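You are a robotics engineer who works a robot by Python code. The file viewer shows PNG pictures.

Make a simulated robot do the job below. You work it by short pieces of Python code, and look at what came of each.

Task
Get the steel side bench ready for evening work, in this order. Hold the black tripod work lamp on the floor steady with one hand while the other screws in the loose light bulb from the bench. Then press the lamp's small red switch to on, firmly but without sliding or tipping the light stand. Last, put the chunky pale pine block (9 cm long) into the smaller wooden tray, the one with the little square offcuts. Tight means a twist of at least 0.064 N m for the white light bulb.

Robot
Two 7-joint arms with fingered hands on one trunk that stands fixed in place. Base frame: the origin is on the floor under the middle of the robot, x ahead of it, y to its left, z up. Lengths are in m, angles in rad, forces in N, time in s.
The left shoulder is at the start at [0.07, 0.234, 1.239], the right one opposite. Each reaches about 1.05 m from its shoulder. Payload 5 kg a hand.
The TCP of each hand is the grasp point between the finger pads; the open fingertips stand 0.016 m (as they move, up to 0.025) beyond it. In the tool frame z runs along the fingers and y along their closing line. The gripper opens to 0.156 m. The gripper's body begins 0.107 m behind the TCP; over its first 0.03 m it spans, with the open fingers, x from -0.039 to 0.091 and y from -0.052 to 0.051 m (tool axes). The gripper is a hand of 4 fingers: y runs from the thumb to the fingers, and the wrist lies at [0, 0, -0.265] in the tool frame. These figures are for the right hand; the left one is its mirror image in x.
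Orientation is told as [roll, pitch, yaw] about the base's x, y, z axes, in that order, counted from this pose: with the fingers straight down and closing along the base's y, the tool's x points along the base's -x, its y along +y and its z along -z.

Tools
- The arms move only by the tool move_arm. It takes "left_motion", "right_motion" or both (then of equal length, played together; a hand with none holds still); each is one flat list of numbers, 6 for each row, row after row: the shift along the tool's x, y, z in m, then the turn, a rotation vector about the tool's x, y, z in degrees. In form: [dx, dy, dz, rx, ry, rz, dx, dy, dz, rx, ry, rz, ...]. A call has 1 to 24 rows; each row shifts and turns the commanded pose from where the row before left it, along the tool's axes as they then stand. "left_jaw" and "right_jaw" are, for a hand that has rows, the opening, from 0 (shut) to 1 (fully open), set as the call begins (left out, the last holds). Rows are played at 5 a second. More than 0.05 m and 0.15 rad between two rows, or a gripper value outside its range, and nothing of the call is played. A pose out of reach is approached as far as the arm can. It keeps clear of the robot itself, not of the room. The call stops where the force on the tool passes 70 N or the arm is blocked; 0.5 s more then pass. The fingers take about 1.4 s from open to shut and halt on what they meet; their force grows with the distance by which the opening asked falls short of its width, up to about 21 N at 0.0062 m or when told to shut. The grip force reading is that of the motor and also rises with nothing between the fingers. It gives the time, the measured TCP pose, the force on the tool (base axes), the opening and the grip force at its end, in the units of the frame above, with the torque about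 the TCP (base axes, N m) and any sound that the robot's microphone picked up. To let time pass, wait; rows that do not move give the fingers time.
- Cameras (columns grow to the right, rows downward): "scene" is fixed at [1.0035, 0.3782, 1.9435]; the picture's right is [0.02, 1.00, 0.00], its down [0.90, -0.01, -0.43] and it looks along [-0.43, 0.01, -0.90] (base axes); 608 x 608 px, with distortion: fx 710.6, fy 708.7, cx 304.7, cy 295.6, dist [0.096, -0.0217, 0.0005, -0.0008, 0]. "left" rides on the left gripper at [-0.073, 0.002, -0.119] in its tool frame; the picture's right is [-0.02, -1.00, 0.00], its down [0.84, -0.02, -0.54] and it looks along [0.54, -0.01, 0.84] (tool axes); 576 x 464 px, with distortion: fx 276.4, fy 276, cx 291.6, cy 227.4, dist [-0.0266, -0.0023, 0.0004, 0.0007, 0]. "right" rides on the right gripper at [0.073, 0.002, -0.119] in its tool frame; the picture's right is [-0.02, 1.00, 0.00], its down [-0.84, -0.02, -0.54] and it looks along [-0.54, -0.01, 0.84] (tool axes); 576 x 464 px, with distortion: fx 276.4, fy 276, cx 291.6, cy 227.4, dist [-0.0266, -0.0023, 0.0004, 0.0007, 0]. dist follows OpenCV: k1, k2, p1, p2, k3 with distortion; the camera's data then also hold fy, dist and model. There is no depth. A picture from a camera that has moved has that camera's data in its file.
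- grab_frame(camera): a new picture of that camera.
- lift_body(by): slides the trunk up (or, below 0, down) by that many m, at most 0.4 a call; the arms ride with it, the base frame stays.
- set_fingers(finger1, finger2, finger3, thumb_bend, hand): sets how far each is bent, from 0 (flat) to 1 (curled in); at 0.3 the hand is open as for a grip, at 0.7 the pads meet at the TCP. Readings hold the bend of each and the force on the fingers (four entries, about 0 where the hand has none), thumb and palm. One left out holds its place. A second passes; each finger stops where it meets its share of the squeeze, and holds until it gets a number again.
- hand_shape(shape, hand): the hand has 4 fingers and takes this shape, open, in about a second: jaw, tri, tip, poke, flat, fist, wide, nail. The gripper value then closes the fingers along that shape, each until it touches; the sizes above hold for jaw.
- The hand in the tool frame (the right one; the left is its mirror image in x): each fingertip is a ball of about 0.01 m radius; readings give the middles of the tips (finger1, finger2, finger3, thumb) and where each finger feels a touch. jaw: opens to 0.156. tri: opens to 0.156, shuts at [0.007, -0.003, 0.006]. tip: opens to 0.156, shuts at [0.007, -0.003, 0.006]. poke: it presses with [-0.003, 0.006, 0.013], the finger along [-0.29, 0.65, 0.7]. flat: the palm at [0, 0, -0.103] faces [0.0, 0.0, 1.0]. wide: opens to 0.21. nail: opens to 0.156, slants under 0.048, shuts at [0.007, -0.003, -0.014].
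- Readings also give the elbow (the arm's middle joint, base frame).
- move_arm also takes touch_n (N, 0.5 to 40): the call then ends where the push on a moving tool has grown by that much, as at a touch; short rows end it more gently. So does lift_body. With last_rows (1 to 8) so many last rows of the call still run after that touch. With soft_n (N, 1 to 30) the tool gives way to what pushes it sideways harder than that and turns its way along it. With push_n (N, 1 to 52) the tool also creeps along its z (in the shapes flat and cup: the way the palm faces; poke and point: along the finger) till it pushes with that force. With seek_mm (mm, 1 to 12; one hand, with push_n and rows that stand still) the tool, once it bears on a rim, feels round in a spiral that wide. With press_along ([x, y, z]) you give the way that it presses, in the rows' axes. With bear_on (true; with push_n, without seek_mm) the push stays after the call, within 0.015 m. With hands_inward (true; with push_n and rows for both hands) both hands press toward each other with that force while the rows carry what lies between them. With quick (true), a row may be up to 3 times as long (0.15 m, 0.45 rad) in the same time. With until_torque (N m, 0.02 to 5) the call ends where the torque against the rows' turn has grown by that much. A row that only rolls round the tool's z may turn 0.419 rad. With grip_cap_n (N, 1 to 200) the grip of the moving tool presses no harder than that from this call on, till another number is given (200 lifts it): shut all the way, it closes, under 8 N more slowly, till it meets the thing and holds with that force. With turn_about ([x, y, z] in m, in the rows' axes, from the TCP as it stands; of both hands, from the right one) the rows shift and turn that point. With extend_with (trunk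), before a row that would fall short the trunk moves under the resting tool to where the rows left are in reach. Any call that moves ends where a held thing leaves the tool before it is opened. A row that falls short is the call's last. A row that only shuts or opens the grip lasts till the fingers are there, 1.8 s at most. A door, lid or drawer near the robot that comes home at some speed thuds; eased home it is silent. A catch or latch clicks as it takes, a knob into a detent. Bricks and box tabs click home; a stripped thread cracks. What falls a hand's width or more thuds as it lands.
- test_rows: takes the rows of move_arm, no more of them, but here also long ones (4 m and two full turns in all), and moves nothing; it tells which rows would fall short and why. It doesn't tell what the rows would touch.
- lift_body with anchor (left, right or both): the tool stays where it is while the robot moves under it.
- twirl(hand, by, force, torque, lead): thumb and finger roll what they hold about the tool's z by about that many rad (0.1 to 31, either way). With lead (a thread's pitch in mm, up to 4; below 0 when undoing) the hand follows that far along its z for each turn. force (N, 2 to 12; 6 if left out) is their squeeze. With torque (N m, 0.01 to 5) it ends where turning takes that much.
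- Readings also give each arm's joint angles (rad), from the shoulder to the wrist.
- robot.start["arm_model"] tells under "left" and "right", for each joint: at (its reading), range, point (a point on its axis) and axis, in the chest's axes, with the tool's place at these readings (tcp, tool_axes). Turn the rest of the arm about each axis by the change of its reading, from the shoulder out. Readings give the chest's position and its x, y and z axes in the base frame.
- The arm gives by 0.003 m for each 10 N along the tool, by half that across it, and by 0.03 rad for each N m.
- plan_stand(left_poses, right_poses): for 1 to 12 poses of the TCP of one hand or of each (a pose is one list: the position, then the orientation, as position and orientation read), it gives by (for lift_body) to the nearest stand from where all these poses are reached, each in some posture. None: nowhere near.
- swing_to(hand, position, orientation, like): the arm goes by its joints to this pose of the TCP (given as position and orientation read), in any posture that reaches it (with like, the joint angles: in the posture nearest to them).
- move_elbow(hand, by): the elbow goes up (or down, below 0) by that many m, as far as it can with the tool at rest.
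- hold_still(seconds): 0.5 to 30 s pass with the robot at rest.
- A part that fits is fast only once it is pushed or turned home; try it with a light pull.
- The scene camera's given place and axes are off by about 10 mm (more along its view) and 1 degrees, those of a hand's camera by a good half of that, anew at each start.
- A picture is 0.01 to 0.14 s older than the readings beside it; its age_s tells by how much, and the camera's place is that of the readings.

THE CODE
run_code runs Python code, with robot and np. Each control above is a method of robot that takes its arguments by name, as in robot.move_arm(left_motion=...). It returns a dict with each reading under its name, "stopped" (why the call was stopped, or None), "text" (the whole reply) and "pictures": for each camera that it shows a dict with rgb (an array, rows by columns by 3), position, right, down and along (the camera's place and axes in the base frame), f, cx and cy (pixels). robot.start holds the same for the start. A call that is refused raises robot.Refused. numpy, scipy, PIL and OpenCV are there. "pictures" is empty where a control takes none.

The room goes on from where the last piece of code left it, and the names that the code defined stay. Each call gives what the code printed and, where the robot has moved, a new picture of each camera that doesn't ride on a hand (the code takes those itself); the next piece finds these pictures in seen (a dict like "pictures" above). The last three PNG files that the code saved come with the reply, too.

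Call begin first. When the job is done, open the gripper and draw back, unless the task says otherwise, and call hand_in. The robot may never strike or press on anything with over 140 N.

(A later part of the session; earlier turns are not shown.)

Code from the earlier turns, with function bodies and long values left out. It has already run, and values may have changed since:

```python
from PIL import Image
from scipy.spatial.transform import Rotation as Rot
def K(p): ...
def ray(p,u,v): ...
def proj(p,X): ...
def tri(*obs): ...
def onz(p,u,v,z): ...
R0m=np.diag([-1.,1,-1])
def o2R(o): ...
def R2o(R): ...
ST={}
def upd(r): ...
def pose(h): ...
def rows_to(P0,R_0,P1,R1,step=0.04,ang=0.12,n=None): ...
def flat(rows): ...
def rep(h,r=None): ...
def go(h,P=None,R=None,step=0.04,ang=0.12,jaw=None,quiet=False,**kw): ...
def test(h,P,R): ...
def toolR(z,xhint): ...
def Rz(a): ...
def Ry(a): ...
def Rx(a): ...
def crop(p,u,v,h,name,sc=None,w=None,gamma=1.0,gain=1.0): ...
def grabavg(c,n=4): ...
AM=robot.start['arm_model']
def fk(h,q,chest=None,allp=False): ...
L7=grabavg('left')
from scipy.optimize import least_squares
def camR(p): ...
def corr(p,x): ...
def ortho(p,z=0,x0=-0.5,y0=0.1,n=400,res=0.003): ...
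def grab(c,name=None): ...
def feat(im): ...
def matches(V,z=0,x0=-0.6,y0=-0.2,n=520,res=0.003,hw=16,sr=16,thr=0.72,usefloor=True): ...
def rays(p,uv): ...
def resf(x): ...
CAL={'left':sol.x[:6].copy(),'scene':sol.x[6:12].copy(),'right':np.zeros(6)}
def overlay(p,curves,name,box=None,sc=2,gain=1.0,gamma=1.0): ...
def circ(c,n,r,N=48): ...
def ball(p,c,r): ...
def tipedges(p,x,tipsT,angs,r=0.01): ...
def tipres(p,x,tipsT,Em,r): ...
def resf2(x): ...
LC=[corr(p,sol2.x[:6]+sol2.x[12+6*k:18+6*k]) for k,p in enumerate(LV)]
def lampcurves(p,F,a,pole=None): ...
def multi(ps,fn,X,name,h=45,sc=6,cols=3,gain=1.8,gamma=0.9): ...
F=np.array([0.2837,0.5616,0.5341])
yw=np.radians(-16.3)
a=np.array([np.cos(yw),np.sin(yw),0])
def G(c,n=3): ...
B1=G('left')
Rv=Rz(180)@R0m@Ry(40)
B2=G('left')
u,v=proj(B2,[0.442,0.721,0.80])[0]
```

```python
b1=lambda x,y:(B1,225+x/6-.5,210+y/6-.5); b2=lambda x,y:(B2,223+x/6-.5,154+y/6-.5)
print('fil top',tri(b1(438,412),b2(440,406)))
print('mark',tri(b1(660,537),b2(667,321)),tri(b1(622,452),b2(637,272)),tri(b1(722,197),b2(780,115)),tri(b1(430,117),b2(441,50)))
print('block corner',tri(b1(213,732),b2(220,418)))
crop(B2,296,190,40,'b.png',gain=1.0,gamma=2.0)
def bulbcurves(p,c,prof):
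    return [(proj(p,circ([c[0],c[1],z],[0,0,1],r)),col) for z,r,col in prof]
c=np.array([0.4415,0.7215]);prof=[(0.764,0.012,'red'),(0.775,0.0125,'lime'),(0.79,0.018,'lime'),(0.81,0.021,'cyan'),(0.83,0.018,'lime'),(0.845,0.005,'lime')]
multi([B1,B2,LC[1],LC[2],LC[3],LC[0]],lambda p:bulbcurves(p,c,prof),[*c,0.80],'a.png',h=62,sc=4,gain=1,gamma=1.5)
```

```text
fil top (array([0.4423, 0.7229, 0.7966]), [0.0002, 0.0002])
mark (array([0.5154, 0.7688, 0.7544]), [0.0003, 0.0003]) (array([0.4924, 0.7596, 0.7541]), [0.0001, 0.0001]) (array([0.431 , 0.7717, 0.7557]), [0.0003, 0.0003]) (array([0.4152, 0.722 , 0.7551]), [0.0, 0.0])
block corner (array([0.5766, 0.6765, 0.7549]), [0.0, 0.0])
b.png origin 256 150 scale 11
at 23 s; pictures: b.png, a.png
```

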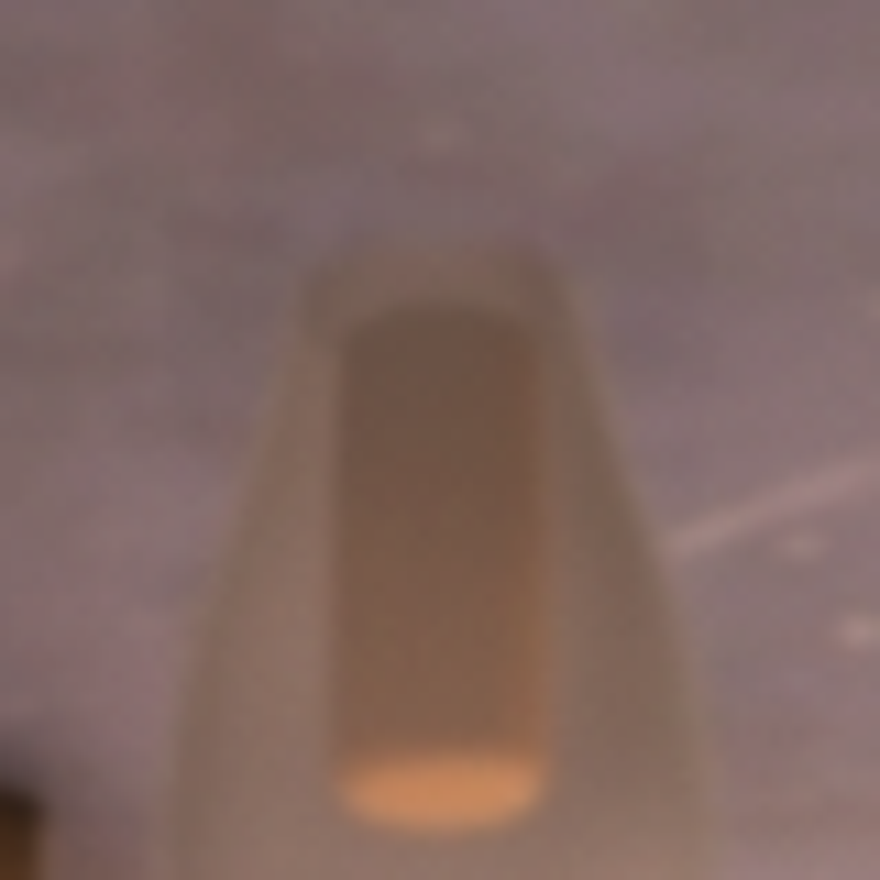

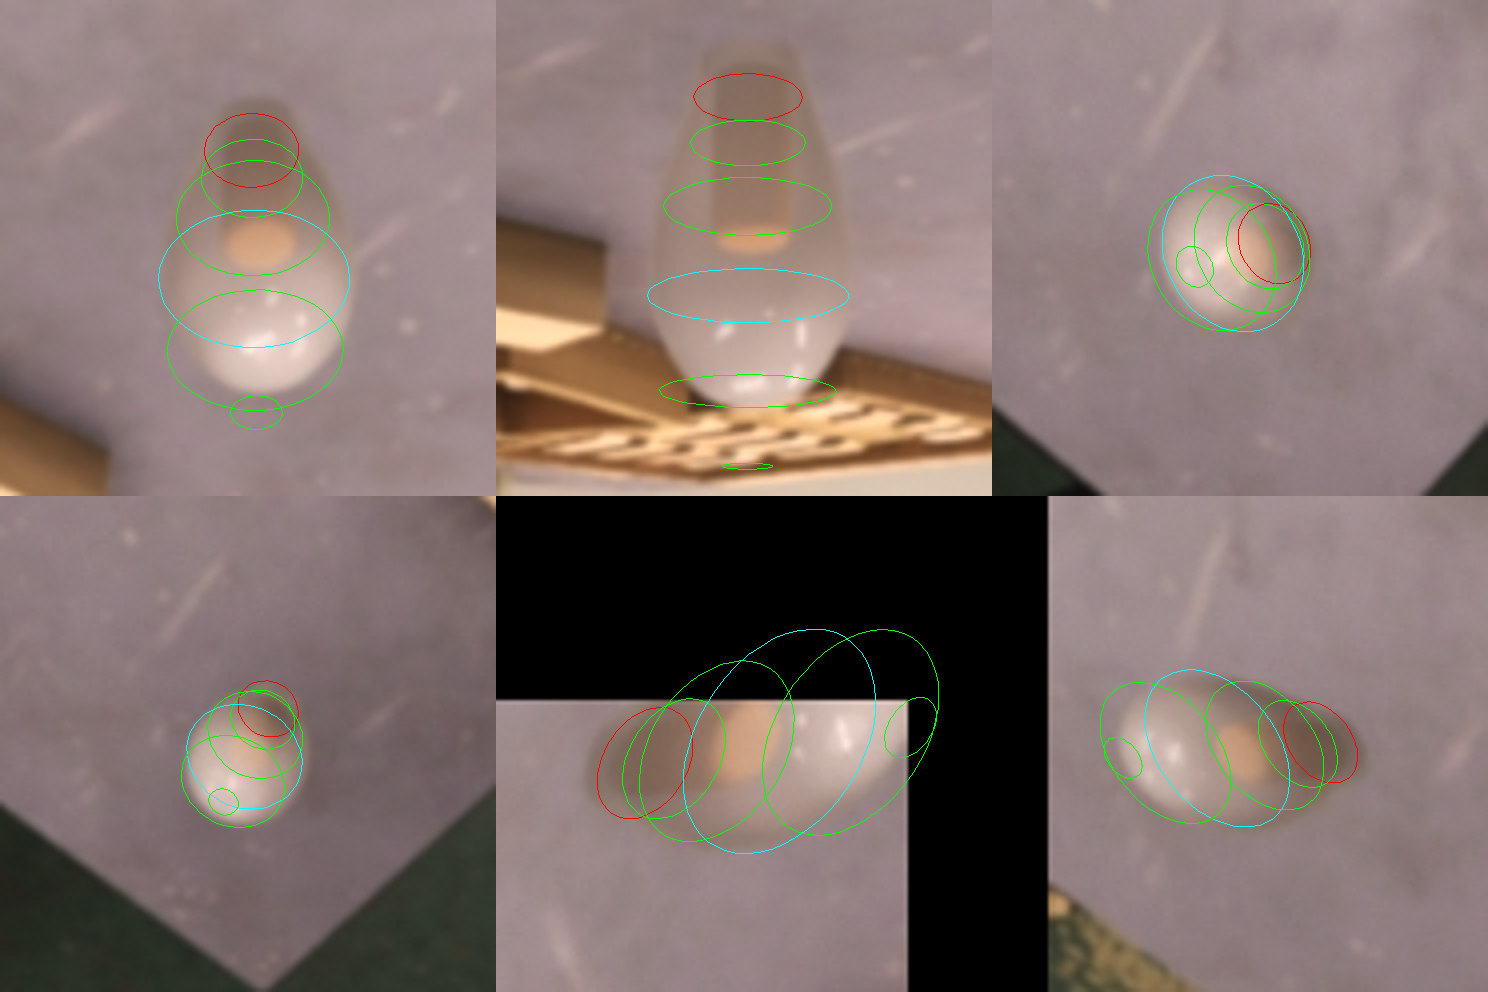

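```python
go('left',[0.36,0.722,0.90],Rz(180)@R0m)
go('left',[0.4423,0.7229,0.885],Rz(180)@R0m,jaw=0.42)
upd(robot.hold_still(seconds=0.6));rep('left')
B3=G('left')
c=np.array([0.4423,0.7229]);prof=[(0.7565,0.0115,'red'),(0.7966,0.008,'yellow')]+[(0.797+0.036*np.sin(t),0.0208*np.cos(t),'lime') for t in (-0.8,-0.4,0,0.4,0.8,1.2)]
multi([B1,B2,B3],lambda p:bulbcurves(p,c,prof),[*c,0.80],'a.png',h=62,sc=4,gain=1,gamma=1.5)
Image.fromarray(B3['rgb']).save('b.png');print(ST['left_fingertips'])
```

```text
left t 24.5 stop None P [0.3605, 0.7241, 0.9007] o [-0.002, 0.002, -3.139] F [0.5, -0.2, 0.6] M [0.05, 0.02, 0.01] w 0.1562 g 0.2 ff [0.0, 0.1, 0.0, 0.0, 0.1, 0.1] elbow [-0.0259, 0.5525, 1.1244] q [-0.801, 1.052, 1.033, 1.51, -1.937, 1.698, 1.068]
left t 25.6 stop None P [0.4428, 0.7196, 0.8847] o [-0.003, -0.004, -3.14] F [0.9, -0.2, -0.2] M [-0.02, 0.0, 0.02] w 0.1061 g 0.1 ff [0.1, 0.0, 0.1, 0.0, 0.1, 0.0] elbow [0.0435, 0.5789, 1.1663] q [-0.658, 1.295, 0.712, 1.318, -1.792, 1.553, 1.145]
left t 26.2 stop None P [0.4425, 0.7196, 0.8849] o [-0.001, 0.002, 3.142] F [-0.3, -0.1, 0.2] M [-0.02, 0.0, 0.01] w 0.0723 g 0.0 ff [0.0, 0.0, 0.0, 0.0, 0.0, 0.1] elbow [0.0434, 0.5809, 1.1628] q [-0.658, 1.29, 0.717, 1.321, -1.796, 1.55, 1.145]
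[[-0.0214, 0.0424, 0.0065], [0.0221, 0.0432, 0.0069], [0.0229, -0.043, 0.0072], [-0.0224, -0.0485, 0.0062]]
at 26 s; pictures: scene, a.png, b.png
```

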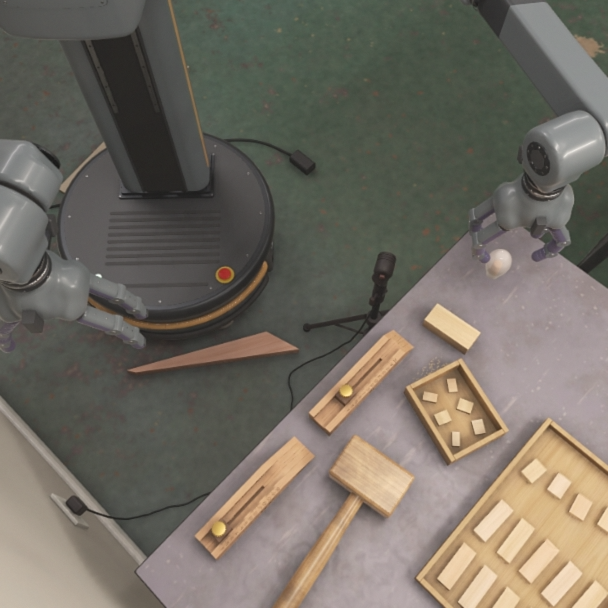

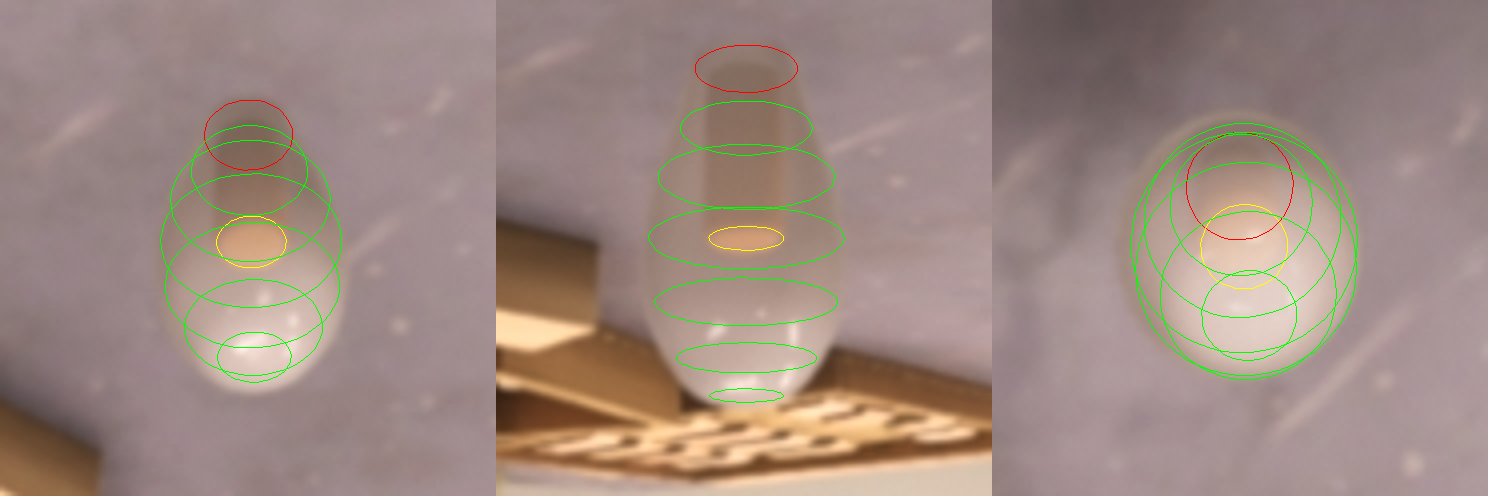

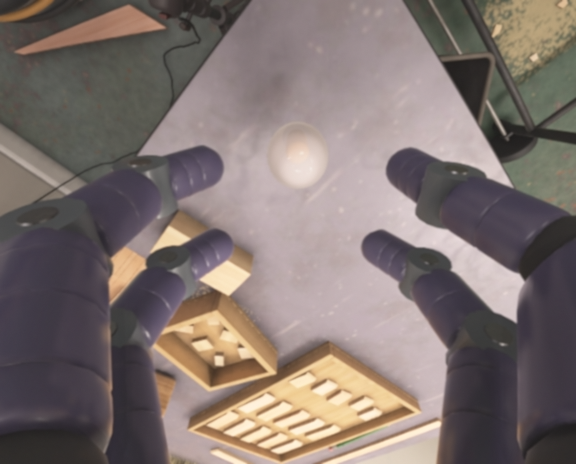

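```python
for p in (B1,B2,B3):
    r=p['raw'];Pf,Rf=fk('left',r['q'])
    print('read',r['P'],'fk',Pf,'cam in tool',r['R'].T@(r['position']-r['P']),'cam in fk',Rf.T@(r['position']-Pf))
    print((r['R'].T@camR(r)).ravel(),Rot.from_matrix(r['R'].T@Rf).as_rotvec())
print(ST['chest position'])
for i in range(3):
    upd(robot.move_arm(left_motion=[0,0,0.001*(-1)**i,0,0,0]));p=grab('left');print(p['P'],ST['left_orientation'],p['position'],fk('left',p['q'])[0],ST['left_fingertips'])
```

```text
read [0.332  0.7168 0.8731] fk [0.3294 0.7172 0.8758] cam in tool [-0.0726 -0.0015 -0.1194] cam in fk [-0.0699 -0.0011 -0.1168]
[-0.025   0.8377  0.5457 -0.9997 -0.0212 -0.013   0.0006 -0.5458  0.838 ] [ 0.0002  0.0012 -0.0005]
read [0.3408 0.7192 0.8302] fk [0.3389 0.7188 0.8324] cam in tool [-0.0728  0.0005 -0.1181] cam in fk [-0.0726  0.0002 -0.1152]
[-0.0258  0.8393  0.5431 -0.9997 -0.0212 -0.0145 -0.0006 -0.5432  0.8396] [-0.0001  0.001   0.0012]
read [0.4425 0.7196 0.8849] fk [0.4407 0.7195 0.8862] cam in tool [-0.0717  0.0013 -0.1189] cam in fk [-0.0697  0.0009 -0.1177]
[-0.0238  0.8378  0.5455 -0.9997 -0.0189 -0.0143 -0.0016 -0.5457  0.838 ] [ 0.0019  0.001  -0.0008]
[-0.002, -0.0005, 1.2408]
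[0.4424 0.7191 0.8833] [-0.001, 0.002, 3.142] [0.3694 0.7182 1.0035] [0.44   0.7185 0.8859] [[-0.0219, 0.0422, 0.0068], [0.0224, 0.042, 0.0068], [0.0219, -0.0421, 0.0071], [-0.022, -0.0432, 0.0057]]
[0.4423 0.7201 0.8832] [-0.001, 0.002, 3.142] [0.3698 0.7185 1.0046] [0.4401 0.7191 0.8867] [[-0.0219, 0.0422, 0.0068], [0.0224, 0.042, 0.0068], [0.0219, -0.0421, 0.0071], [-0.022, -0.0432, 0.0057]]
[0.4412 0.7203 0.8849] [-0.001, 0.002, 3.142] [0.3707 0.7178 1.0049] [0.4402 0.7187 0.8868] [[-0.0219, 0.0422, 0.0068], [0.0224, 0.042, 0.0068], [0.0219, -0.0421, 0.0071], [-0.022, -0.0432, 0.0057]]
at 28 s; pictures: scene
```

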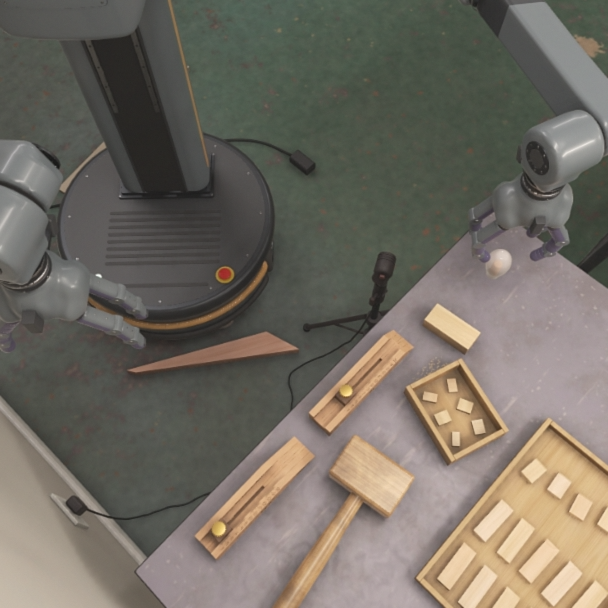

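```python
pc=corr(L7,CAL['left'])
TC={'left':(L7['R'].T@(pc['position']-L7['P']),L7['R'].T@camR(pc))}
print(TC)
def toolcam(p,h):
    q=dict(p);q['position']=TC[h][0];q['right'],q['down'],q['along']=TC[h][1].T;return q
def rel(h,d=(0,0,0),r=(0,0,0),n=1,jaw=None,quiet=False,**kw):
    a={h+'_motion':flat([[x/n for x in list(d)+list(r)]]*n)}
    if jaw is not None: a[h+'_jaw']=jaw
    out=upd(robot.move_arm(**a,**kw))
    if not quiet: rep(h)
    return out
def relw(h,d,n=1,**kw): return rel(h,pose(h)[1].T@np.array(d,float),n=n,**kw)
relw('left',[0.0,0.003,0])
relw('left',[0,0,-0.081],n=6,touch_n=4)
B4=G('left');T=toolcam(B4,'left')
def bulbT(p,o,ax=(0,0,1),col='lime'):
    o=np.array(o,float);ax=np.array(ax,float)
    return [(proj(p,circ(o+ax*0.0405,ax,0.0115)),'red'),(proj(p,circ(o,ax,0.008)),'yellow')]+[(proj(p,circ(o-ax*0.037*np.sin(t),ax,0.0215*np.cos(t))),col) for t in (-0.8,-0.4,0,0.4,0.8,1.2)]
overlay(T,bulbT(T,[0,0,0.006])+[(ball(T,t,0.01),'cyan') for t in ST['left_fingertips']],'a.png',box=(170,110,430,290),sc=5)
```

```text
{'left': (array([-0.0668,  0.0036, -0.1104]), array([[-0.0079,  0.8396,  0.543 ],
       [-1.    , -0.0069, -0.004 ],
       [ 0.0003, -0.5431,  0.8397]]))}
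left t 28.5 stop None P [0.4419, 0.7231, 0.8852] o [-0.001, 0.003, 3.14] F [0.3, -0.2, -0.3] M [0.01, 0.0, -0.03] w 0.0652 g 0.0 ff [0.1, 0.0, 0.1, 0.0, 0.0, 0.1] elbow [0.0419, 0.5756, 1.1611] q [-0.658, 1.286, 0.723, 1.316, -1.799, 1.553, 1.136]
left t 32.2 stop None P [0.4424, 0.7228, 0.8044] o [-0.001, 0.002, 3.142] F [-0.7, 0.3, -0.4] M [-0.01, 0.0, 0.0] w 0.0652 g 0.1 ff [0.0, 0.0, 0.0, 0.0, 0.0, 0.0] elbow [0.0561, 0.5776, 1.1645] q [-0.59, 1.325, 0.447, 1.236, -1.717, 1.354, 1.129]
at 32 s; pictures: scene, a.png
```

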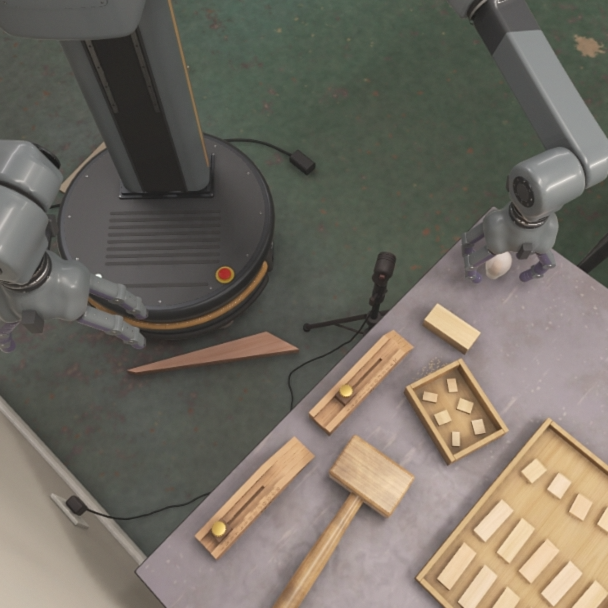

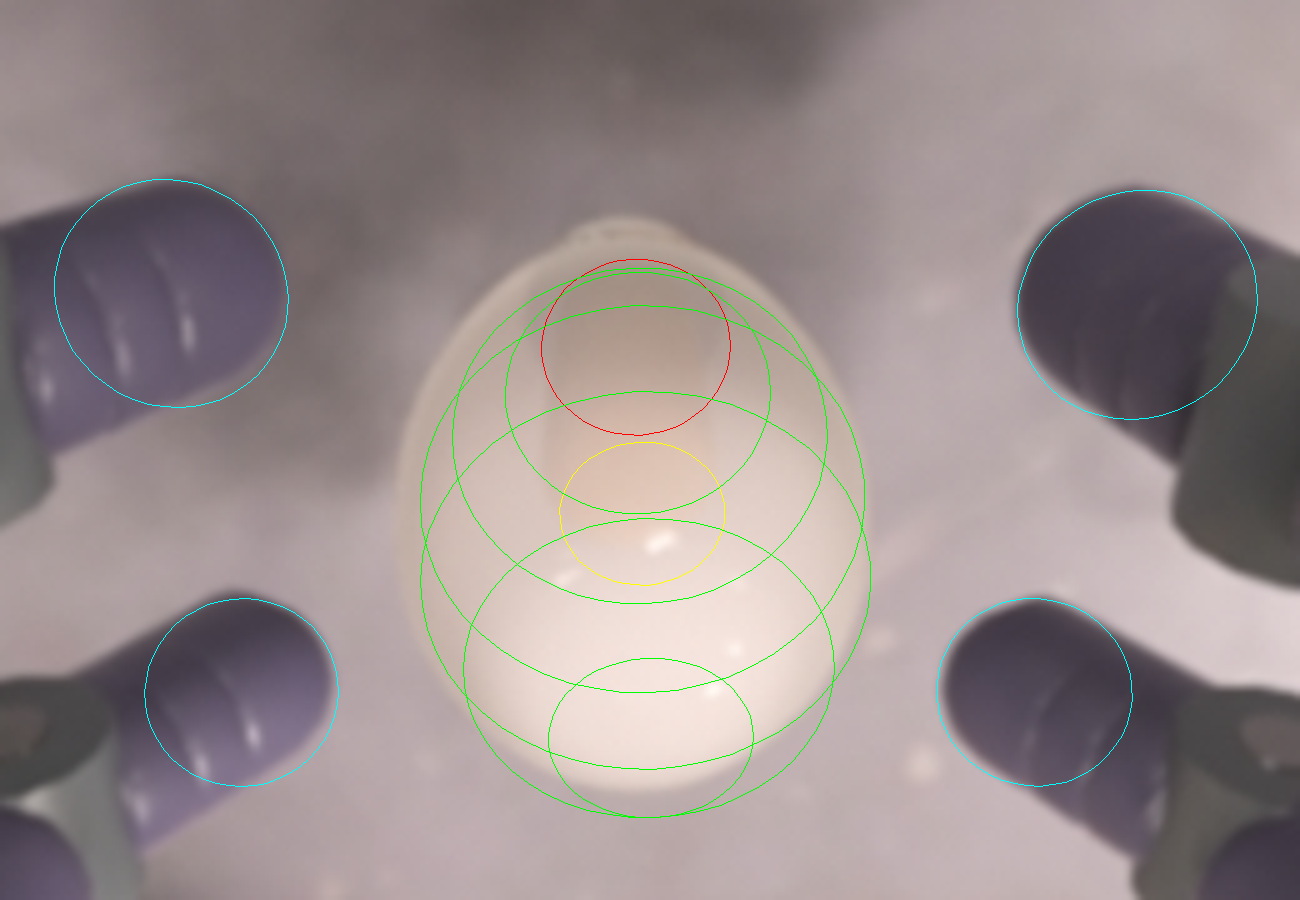

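```python
def ell_res(p,uv,c,r,h,ax=(0,0,1)):
    ax=np.array(ax,float);ax/=np.linalg.norm(ax)
    S=np.eye(3)+(r/h-1)*np.outer(ax,ax)
    d=rays(p,uv)@S;d/=np.linalg.norm(d,axis=1)[:,None];o=S@(np.array(c)-p['position'])
    return np.linalg.norm(np.cross(d,o),axis=1)-r
e4=np.array([(396,520),(868,520),(635,793),(460,325),(795,325),(470,712),(812,705),(415,400),(850,410),(540,770),(730,773)])/5-.5+[170,110]
e2=np.array([(286,450),(593,450),(440,663),(322,590),(558,590),(308,310),(572,310),(370,645),(510,645)])/6-.5+[223,154]
e1=np.array([(296,440),(585,440),(438,641),(325,565),(555,565),(320,320),(556,320),(375,620),(500,620)])/6-.5+[225,210]
def fres(x): return np.r_[ell_res(B4,e4,x[:3],x[3],x[4]),ell_res(B2,e2,x[:3],x[3],x[4]),ell_res(B1,e1,x[:3],x[3],x[4])]*1000
s_=least_squares(fres,[0.442,0.723,0.797,0.021,0.037]);print(s_.x,s_.fun.round(1))
r_,h_=s_.x[3:]
zt=ST['left_position'][2]-s_.x[2]
s2=least_squares(lambda x:ell_res(T,e4,[x[0],x[1],zt],r_,h_)*1000,[0,0]);print(s2.x,zt,s2.fun.round(1))
s3=least_squares(lambda x:ell_res(T,e4,x,r_,h_)*1000,[0,0,0.006]);print(s3.x,s3.fun.round(1))
crop(B4,295,160,25,'a.png',gamma=1.5)
```

```text
[0.4405 0.7227 0.8004 0.0218 0.0348] [ 0.2 -0.3 -0.6  0.6 -0.2 -0.5 -0.3  0.6  0.1 -0.5 -0.4 -0.1 -0.4 -1.
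 -0.  -0.1 -0.2 -0.3 -0.3 -0.3 -0.7  0.4  1.1  0.6  0.9 -0.4  0.3  1.
  0.8]
[-0.0034  0.0012] 0.004012160997201364 [-0.2 -0.2 -0.3 -0.1 -0.5 -0.4  0.1  0.1 -0.1 -0.3 -0. ]
[-0.0029  0.0012  0.0049] [-0.  -0.  -0.1  0.1 -0.4 -0.3  0.3  0.2  0.1 -0.1  0.2]
a.png origin 270 135 scale 18
at 32 s; pictures: a.png
```

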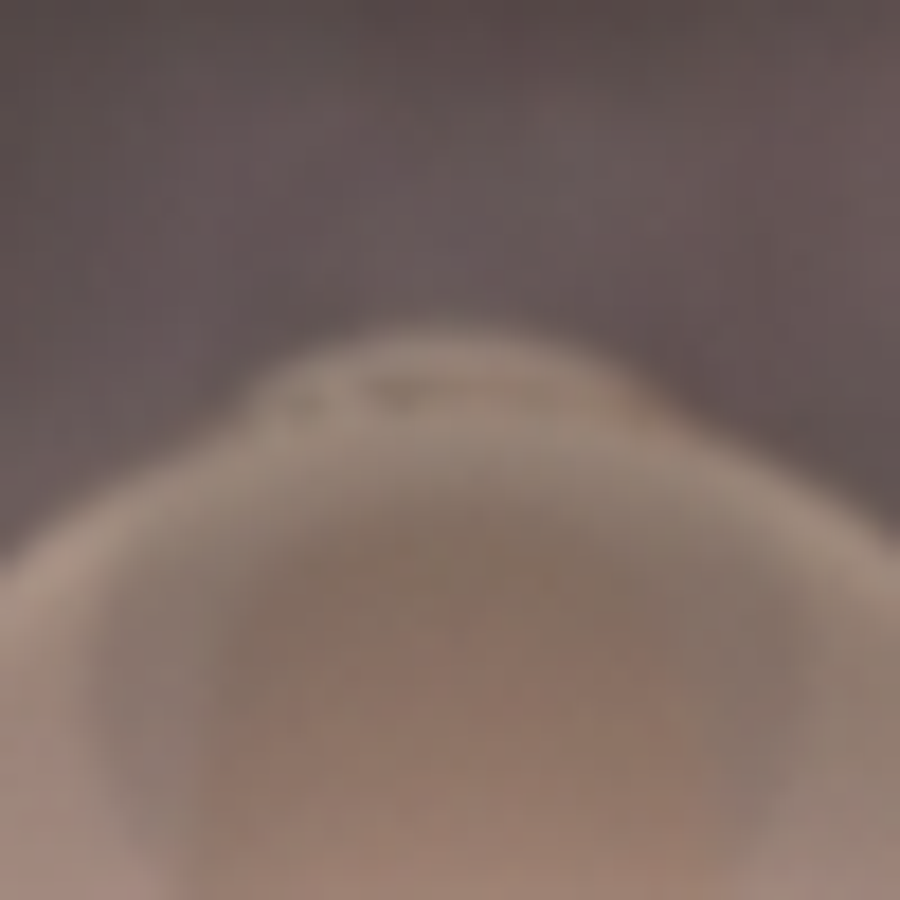

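```python
rel('left',[-0.0028,0.0012,-0.001])
B5=G('left');T=toolcam(B5,'left')
def bulbT(p,o,ax=(0,0,1),col='lime'):
    o=np.array(o,float);ax=np.array(ax,float)
    return [(proj(p,circ(o+ax*0.044,ax,0.012)),'red'),(proj(p,circ(o+ax*0.003,ax,0.008)),'yellow')]+[(proj(p,circ(o-ax*0.035*np.sin(t),ax,0.0218*np.cos(t))),col) for t in (-0.8,-0.4,0,0.4,0.8,1.2)]
overlay(T,bulbT(T,[0,0,0.006])+[(ball(T,t,0.01),'cyan') for t in ST['left_fingertips']],'a.png',box=(170,110,430,290),sc=4)
rel('left',jaw=0.25,n=3,grip_cap_n=6)
print(ST['left_fingertips'])
B6=G('left');T=toolcam(B6,'left')
overlay(T,bulbT(T,[0,0,0.006])+[(ball(T,t,0.01),'cyan') for t in ST['left_fingertips']],'b.png',box=(170,110,430,290),sc=4)
```

```text
left t 32.9 stop None P [0.4379, 0.7211, 0.8062] o [-0.001, 0.002, 3.142] F [-0.9, -0.5, 0.0] M [0.0, -0.02, 0.0] w 0.0652 g 0.1 ff [0.0, 0.0, 0.1, 0.1, 0.1, 0.1] elbow [0.0505, 0.5778, 1.1589] q [-0.611, 1.306, 0.485, 1.251, -1.735, 1.368, 1.129]
left t 34.4 stop None P [0.4381, 0.7214, 0.8064] o [-0.001, 0.002, 3.142] F [0.0, 0.4, -0.1] M [0.03, 0.01, 0.0] w 0.0373 g 0.1 ff [0.0, 0.0, 0.0, 0.0, 0.1, 0.0] elbow [0.0505, 0.5778, 1.1589] q [-0.609, 1.307, 0.485, 1.25, -1.735, 1.368, 1.129]
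[[-0.0223, 0.0276, 0.0063], [0.0223, 0.0289, 0.0057], [0.0229, -0.0279, 0.0057], [-0.0222, -0.0293, 0.0062]]
at 34 s; pictures: scene, a.png, b.png
```

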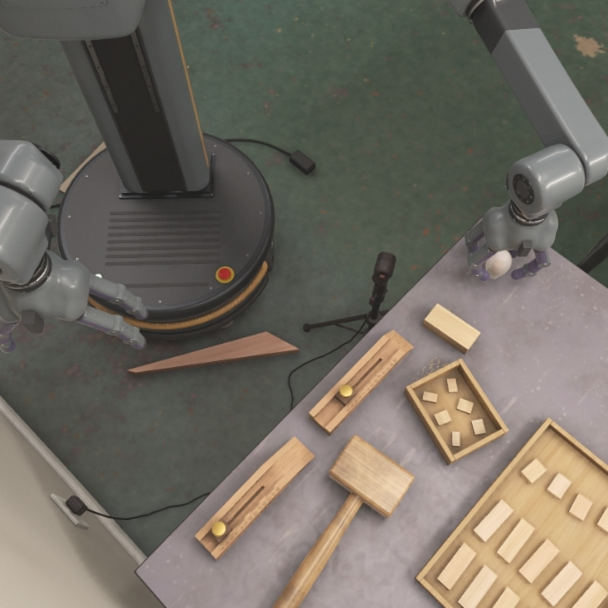

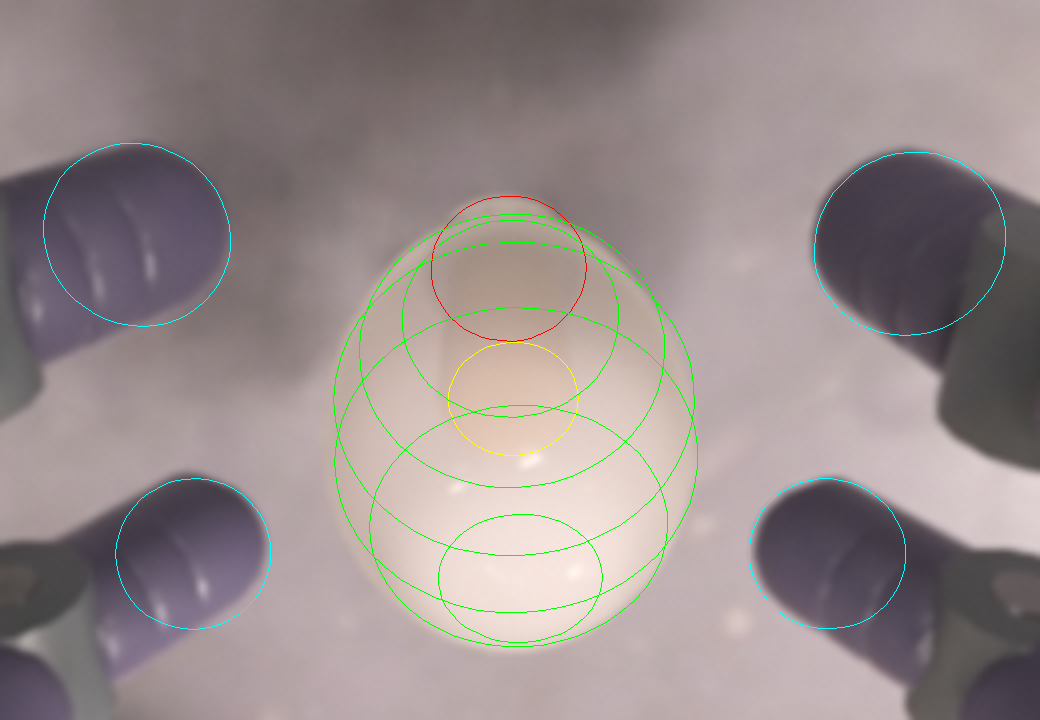

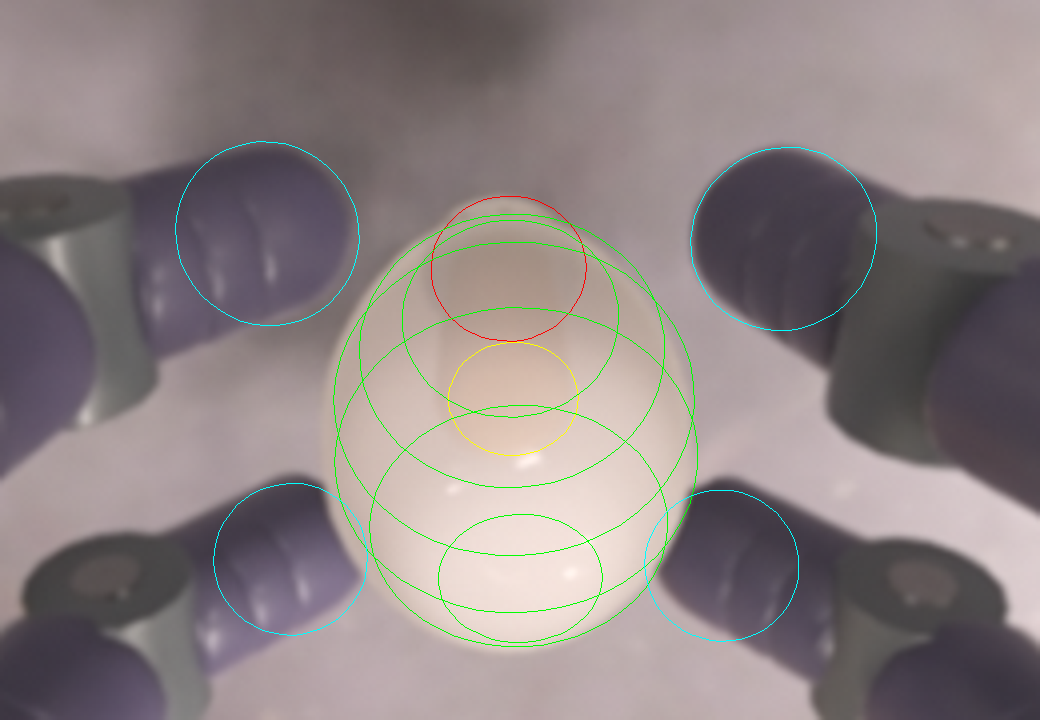

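```python
rel('left',[0,0.0006,0])
rel('left',jaw=0.0,n=4,grip_cap_n=6)
print(ST['left_fingertips'])
rel('left',jaw=0.0,n=3,grip_cap_n=10)
print(ST['left_fingertips'])
B7=G('left');T=toolcam(B7,'left')
overlay(T,bulbT(T,[0,0,0.006])+[(ball(T,t,0.01),'cyan') for t in ST['left_fingertips']],'b.png',box=(170,110,430,290),sc=4)
```

```text
left t 35.0 stop None P [0.4408, 0.7217, 0.8058] o [-0.001, 0.002, 3.142] F [0.0, 0.3, 0.4] M [0.03, 0.02, 0.0] w 0.0379 g 0.0 ff [0.0, 0.0, 0.0, 0.1, 0.1, 0.0] elbow [0.0505, 0.5778, 1.1589] q [-0.611, 1.307, 0.483, 1.253, -1.737, 1.367, 1.131]
left t 36.5 stop None P [0.4407, 0.7216, 0.8056] o [-0.001, 0.002, 3.142] F [-0.1, 0.2, -0.2] M [0.03, 0.0, 0.06] w 0.0165 g 5.6 ff [5.1, 4.5, 4.4, 0.0, 4.3, 0.0] elbow [0.0505, 0.5778, 1.1589] q [-0.611, 1.307, 0.483, 1.253, -1.737, 1.367, 1.131]
[[-0.0222, 0.0177, 0.0061], [0.0219, 0.0175, 0.0058], [0.0229, -0.0158, 0.0057], [-0.0227, -0.0171, 0.0061]]
left t 37.2 stop None P [0.4408, 0.7217, 0.8057] o [-0.001, 0.002, 3.142] F [-0.5, 0.5, 0.1] M [0.0, -0.03, -0.02] w 0.0167 g 8.6 ff [6.8, 6.3, 6.8, 0.0, 7.0, 0.0] elbow [0.0505, 0.5778, 1.1589] q [-0.611, 1.307, 0.483, 1.253, -1.737, 1.367, 1.131]
[[-0.0222, 0.0159, 0.0058], [0.0215, 0.016, 0.0051], [0.0221, -0.0166, 0.0054], [-0.0215, -0.0156, 0.0058]]
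at 37 s; pictures: scene, b.png
```

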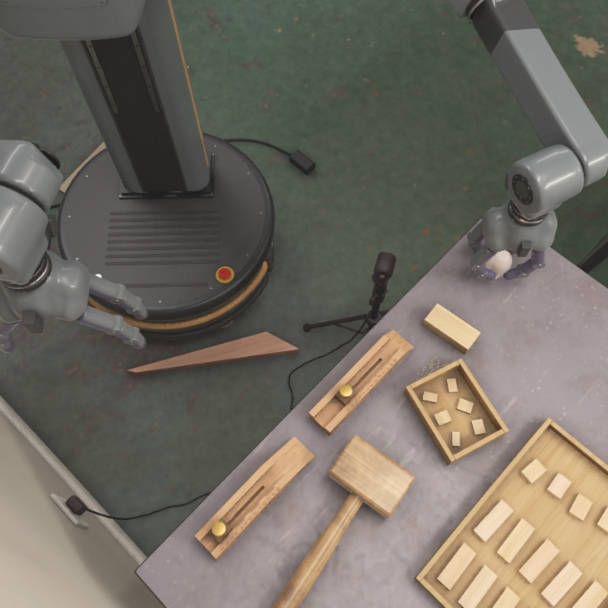

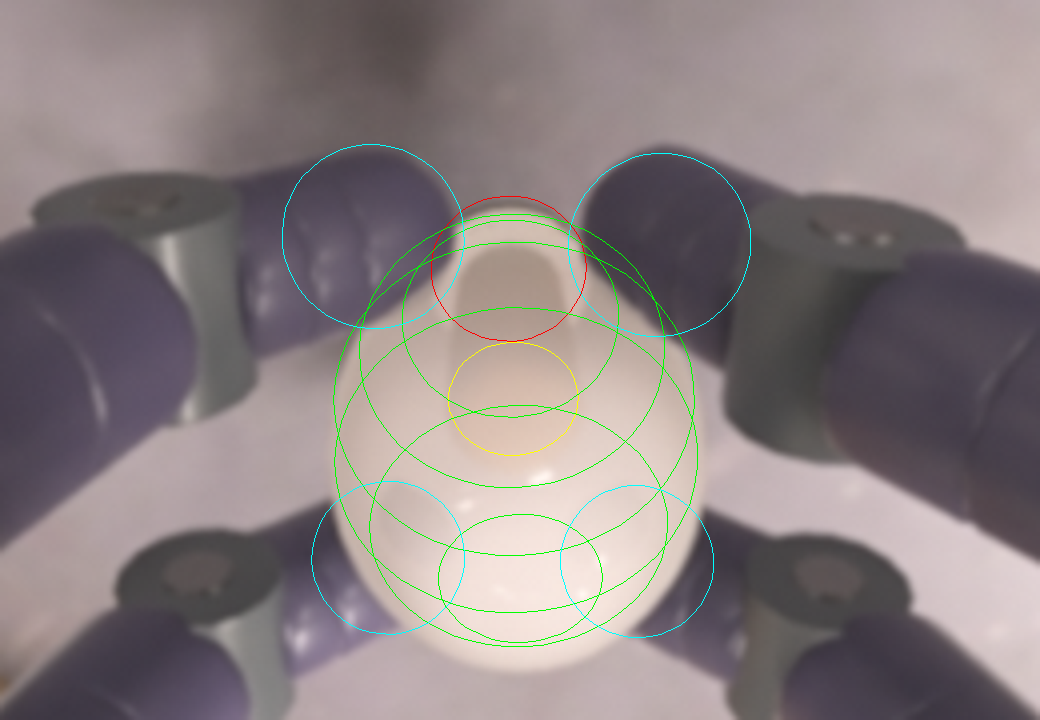

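```python
print(ST['text'])
rel('left',[0,0,-0.03],n=5,touch_n=8)
rel('left',[0,0,-0.07],n=4)
print(ST['left_fingertips'])
B8=G('left');T=toolcam(B8,'left')
overlay(T,bulbT(T,[0,0,0.006])[:2],'b.png',box=(170,90,430,290),sc=4)
S=G('scene');u,v=proj(S,ST['left_position'])[0];crop(S,u,v,50,'a.png')
```

```text
taken
left t 38.8 stop None P [0.437, 0.721, 0.8343] o [-0.004, 0.005, -3.141] F [0.2, -0.2, 0.1] M [0.03, -0.01, 0.0] w 0.0167 g 9.1 ff [6.9, 6.4, 7.0, 0.1, 7.1, 0.1] elbow [0.0443, 0.5734, 1.1583] q [-0.648, 1.281, 0.606, 1.293, -1.777, 1.445, 1.134]
left t 40.1 stop None P [0.4384, 0.7214, 0.9051] o [-0.005, 0.004, 3.142] F [-0.1, 0.1, 0.0] M [0.01, 0.0, 0.02] w 0.0168 g 8.3 ff [7.3, 6.6, 7.3, 0.0, 7.3, 0.1] elbow [0.0422, 0.5754, 1.1597] q [-0.66, 1.269, 0.782, 1.346, -1.826, 1.607, 1.14]
[[-0.0222, 0.0159, 0.0058], [0.0215, 0.016, 0.0051], [0.0221, -0.0166, 0.0054], [-0.0215, -0.0156, 0.0058]]
a.png origin 461 182 scale 9
at 40 s; pictures: scene, b.png, a.png
```

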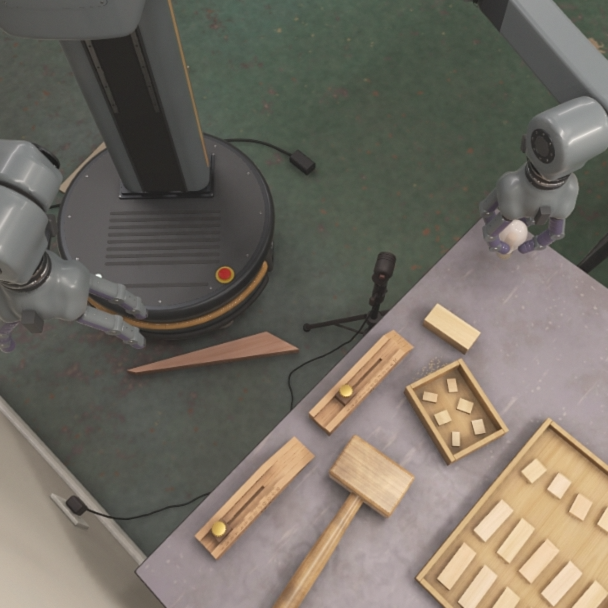

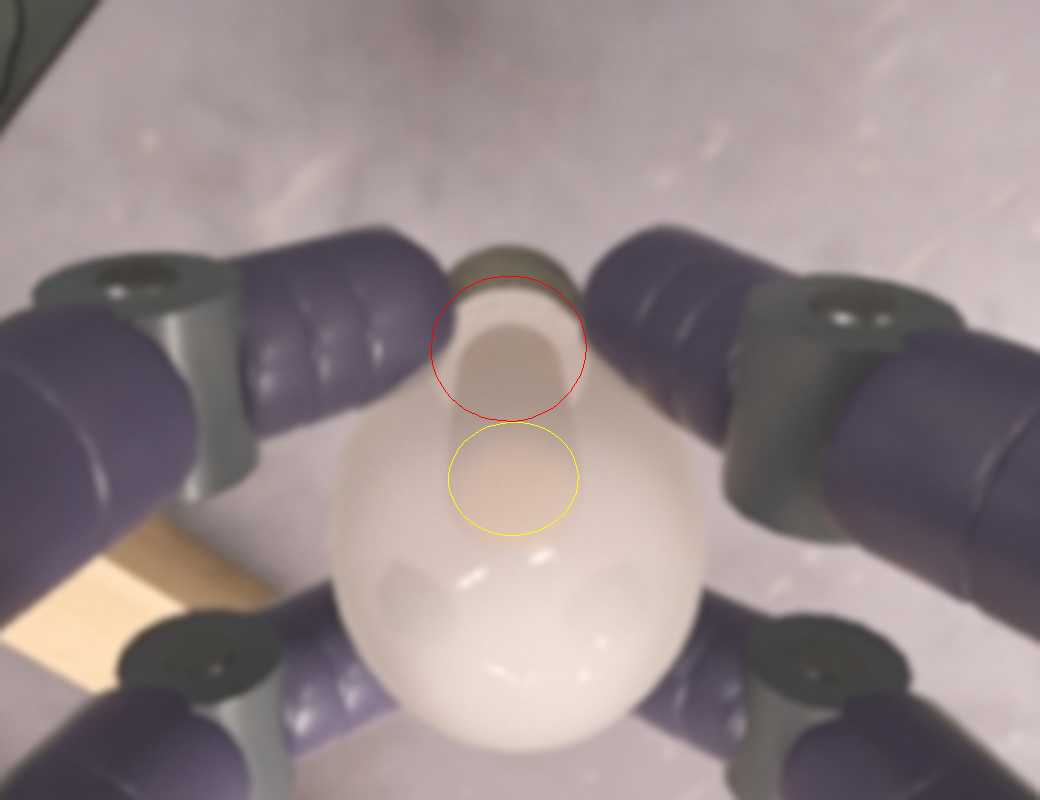

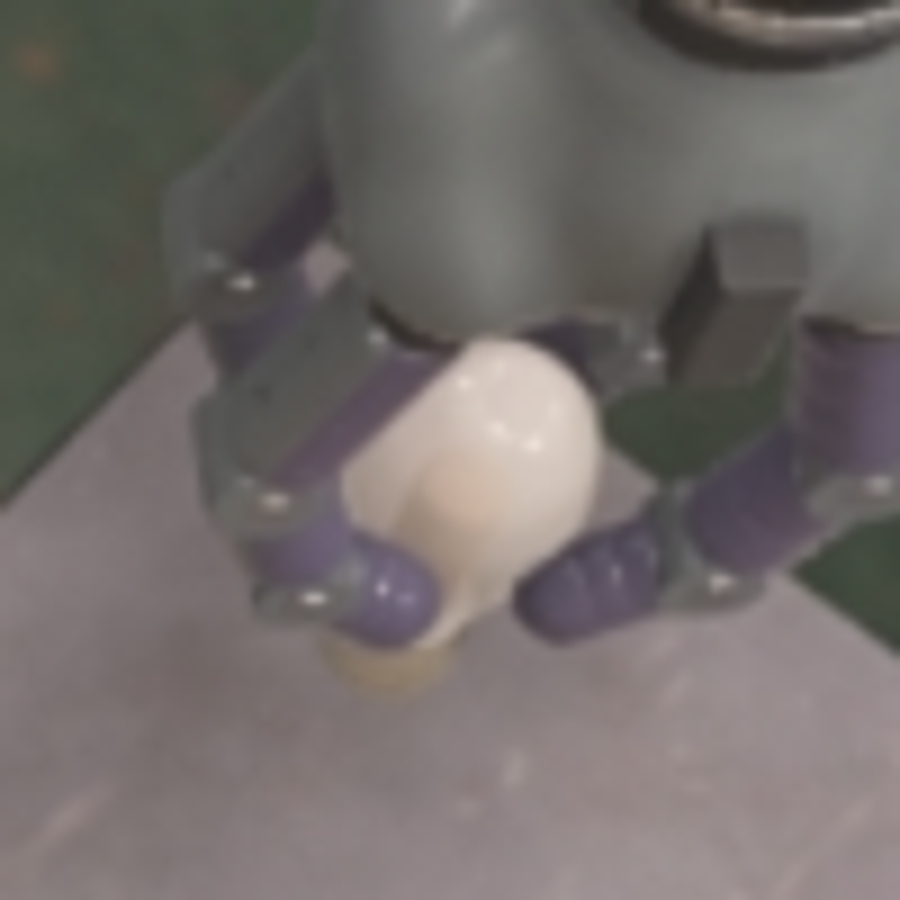

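```python
def ik(h,P,R,chest,q0,w=0.02):
    rg=np.array(AM[h]['range']);q0=np.clip(q0,rg[:,0]+0.01,rg[:,1]-0.01)
    def f(q):
        p,r=fk(h,q,chest);return np.r_[(p-P)*10,Rot.from_matrix(R.T@r).as_rotvec()*3,w*(q-q0)]
    s=least_squares(f,q0,bounds=(rg[:,0],rg[:,1]));p,r,pts,_=fk(h,s.x,chest,True)
    return s.x,np.linalg.norm(s.fun[:6]),pts[3],pts[5]
yw=np.radians(-17);A=np.array([np.cos(yw),np.sin(yw),0]);Bv=np.array([-A[1],A[0],0]);Z=np.array([0,0,1.])
POLE=np.array([0.309,0.554,0])
for cz in (0.9,0.8,0.72):
    ch=[0,0,cz];print('chest',cz)
    for nm,xh in (('camup',Z),('camdown',-Z)):
        for ap in (Bv,[0,1,0],[-0.3,1,0]):
            q,e,el,wr=ik('right',POLE+Z*0.43,toolR(ap,xh),ch,np.array(ST['right_joint angles']));print(' R',nm,np.round(ap,2),q.round(2),round(e,3),el.round(2),wr.round(2))
    for nm,xh in (('camdown',Z),('camup',-Z)):
        q,e,el,wr=ik('left',F-A*0.05,toolR(A,xh),ch,np.array([-0.69,0.43,1.12,1.64,-1.77,1.21,0.58]));print(' L',nm,q.round(2),round(e,3),el.round(2),wr.round(2))
```

```text
chest 0.9
 R camup [0.29 0.96 0.  ] [ 0.31 -0.3  -1.59  1.09  1.31  0.31  0.6 ] 0.002 [ 0.17 -0.1   0.59] [0.23 0.3  0.43]
 R camup [0 1 0] [ 0.13 -0.4  -0.99  1.    1.74 -0.54 -0.31] 0.0 [ 0.13 -0.07  0.59] [0.31 0.29 0.43]
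 R camup [-0.3  1.   0. ] [ 0.55 -0.4  -1.31  0.76  2.32 -0.7  -0.39] 0.122 [ 0.24 -0.07  0.64] [0.38 0.29 0.44]
 R camdown [0.29 0.96 0.  ] [ 0.09 -0.35 -1.39  1.    0.56  0.24 -2.09] 0.001 [ 0.1  -0.08  0.58] [0.23 0.3  0.43]
 R camdown [0 1 0] [ 0.53 -0.32 -1.83  0.92  0.68  0.39 -1.6 ] 0.001 [ 0.23 -0.09  0.62] [0.31 0.29 0.43]
 R camdown [-0.3  1.   0. ] [ 0.65 -0.4  -1.94  0.67  0.22  0.66 -0.99] 0.151 [ 0.25 -0.07  0.64] [0.38 0.29 0.44]
 L camdown [-0.47 -0.08  1.32  1.55 -1.15  1.68 -0.2 ] 0.0 [-0.08  0.24  0.58] [-0.02  0.65  0.53]
 L camup [-0.95  0.11  0.88  1.61 -0.61  1.34  2.66] 0.0 [-0.2   0.3   0.68] [-0.02  0.65  0.53]
chest 0.8
 R camup [0.29 0.96 0.  ] [-0.22 -0.4  -1.09  1.39  0.85 -0.22  0.35] 0.001 [ 0.02 -0.07  0.49] [0.23 0.3  0.43]
 R camup [0 1 0] [ 0.07 -0.33 -1.09  1.36  1.25 -0.47  0.26] 0.001 [ 0.11 -0.09  0.48] [0.31 0.29 0.43]
 R camup [-0.3  1.   0. ] [ 0.33 -0.37 -1.07  1.15  1.63 -0.76  0.09] 0.0 [ 0.19 -0.08  0.51] [0.39 0.3  0.43]
 R camdown [0.29 0.96 0.  ] [ 0.99 -0.4  -2.19  1.09 -1.12 -0.71  0.9 ] 0.002 [ 0.32 -0.07  0.61] [0.23 0.3  0.43]
 R camdown [0 1 0] [ 0.49 -0.21 -1.62  1.28  0.54  0.1  -1.61] 0.001 [ 0.23 -0.13  0.5 ] [0.31 0.29 0.43]
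 R camdown [-0.3  1.   0. ] [ 0.31 -0.37 -1.07  1.18  1.57 -0.75 -3.  ] 0.06 [ 0.18 -0.08  0.5 ] [0.38 0.3  0.44]
 L camdown [-0.49 -0.08  1.39  1.77 -1.1   1.65  0.02] 0.0 [-0.09  0.24  0.49] [-0.02  0.65  0.53]
 L camup [-1.15  0.12  0.95  1.84 -0.47  1.24  2.75] 0.0 [-0.24  0.3   0.64] [-0.02  0.65  0.53]
chest 0.72
 R camup [0.29 0.96 0.  ] [-0.23 -0.4  -1.2   1.49  0.26 -0.25  0.96] 0.003 [ 0.01 -0.07  0.41] [0.23 0.3  0.43]
 R camup [0 1 0] [-0.04 -0.39 -1.07  1.52  0.91 -0.59  0.5 ] 0.001 [ 0.07 -0.07  0.41] [0.31 0.29 0.43]
 R camup [-0.3  1.   0. ] [ 0.36 -0.33 -1.11  1.36  1.47 -0.72  0.37] 0.0 [ 0.2  -0.09  0.42] [0.39 0.3  0.43]
 R camdown [0.29 0.96 0.  ] [ 1.21 -0.4  -2.17  1.31 -0.85 -0.77  0.77] 0.001 [ 0.36 -0.07  0.59] [0.23 0.3  0.43]
 R camdown [0 1 0] [ 0.49 -0.19 -1.54  1.45  0.39 -0.08 -1.48] 0.001 [ 0.23 -0.13  0.42] [0.31 0.29 0.43]
 R camdown [-0.3  1.   0. ] [ 0.41 -0.31 -1.16  1.36  1.53 -0.67 -2.76] 0.001 [ 0.21 -0.1   0.43] [0.39 0.3  0.43]
 L camdown [-0.5  -0.03  1.46  1.89 -1.05  1.63  0.21] 0.0 [-0.1   0.26  0.41] [-0.02  0.65  0.53]
 L camup [-1.15  0.08  1.11  1.97 -0.49  1.24  2.94] 0.0 [-0.24  0.29  0.57] [-0.02  0.65  0.53]
at 40 s; pictures: none, as the robot has not moved
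```

```python
go('left',[0.30,0.70,0.97],step=0.03)
RL=toolR(A,Z)
test('left',[0.10,0.62,0.974],RL)
RR=toolR([0.1,1,0],-Z)
test('right',[0.28,0.36,0.92],RR)
test('right',[0.45,0.15,1.0],toolR([0,0,-1],[-1,0,0]))
```

```text
left t 42.5 stop None P [0.2993, 0.7011, 0.9712] o [0.005, -0.002, 3.138] F [0.0, 0.4, 0.8] M [-0.07, 0.01, 0.04] w 0.016 g 10.0 ff [9.5, 8.4, 9.6, 0.0, 9.0, 0.0] elbow [-0.0659, 0.5306, 1.1026] q [-0.824, 0.906, 1.269, 1.705, -1.979, 1.927, 1.035]
every row is in reach
left fingertips at the last pose, as now bent (base frame): [[0.101, 0.604, 0.951], [0.101, 0.604, 0.995], [0.111, 0.634, 0.995], [0.112, 0.634, 0.951]]
every row is in reach
right fingertips at the last pose, as now bent (base frame): [[0.195, 0.375, 0.897], [0.195, 0.375, 0.941], [0.368, 0.357, 0.941], [0.368, 0.357, 0.897]]
every row is in reach
right fingertips at the last pose, as now bent (base frame): [[0.429, 0.237, 0.993], [0.473, 0.237, 0.993], [0.473, 0.063, 0.993], [0.429, 0.063, 0.993]]
at 43 s; pictures: scene
```

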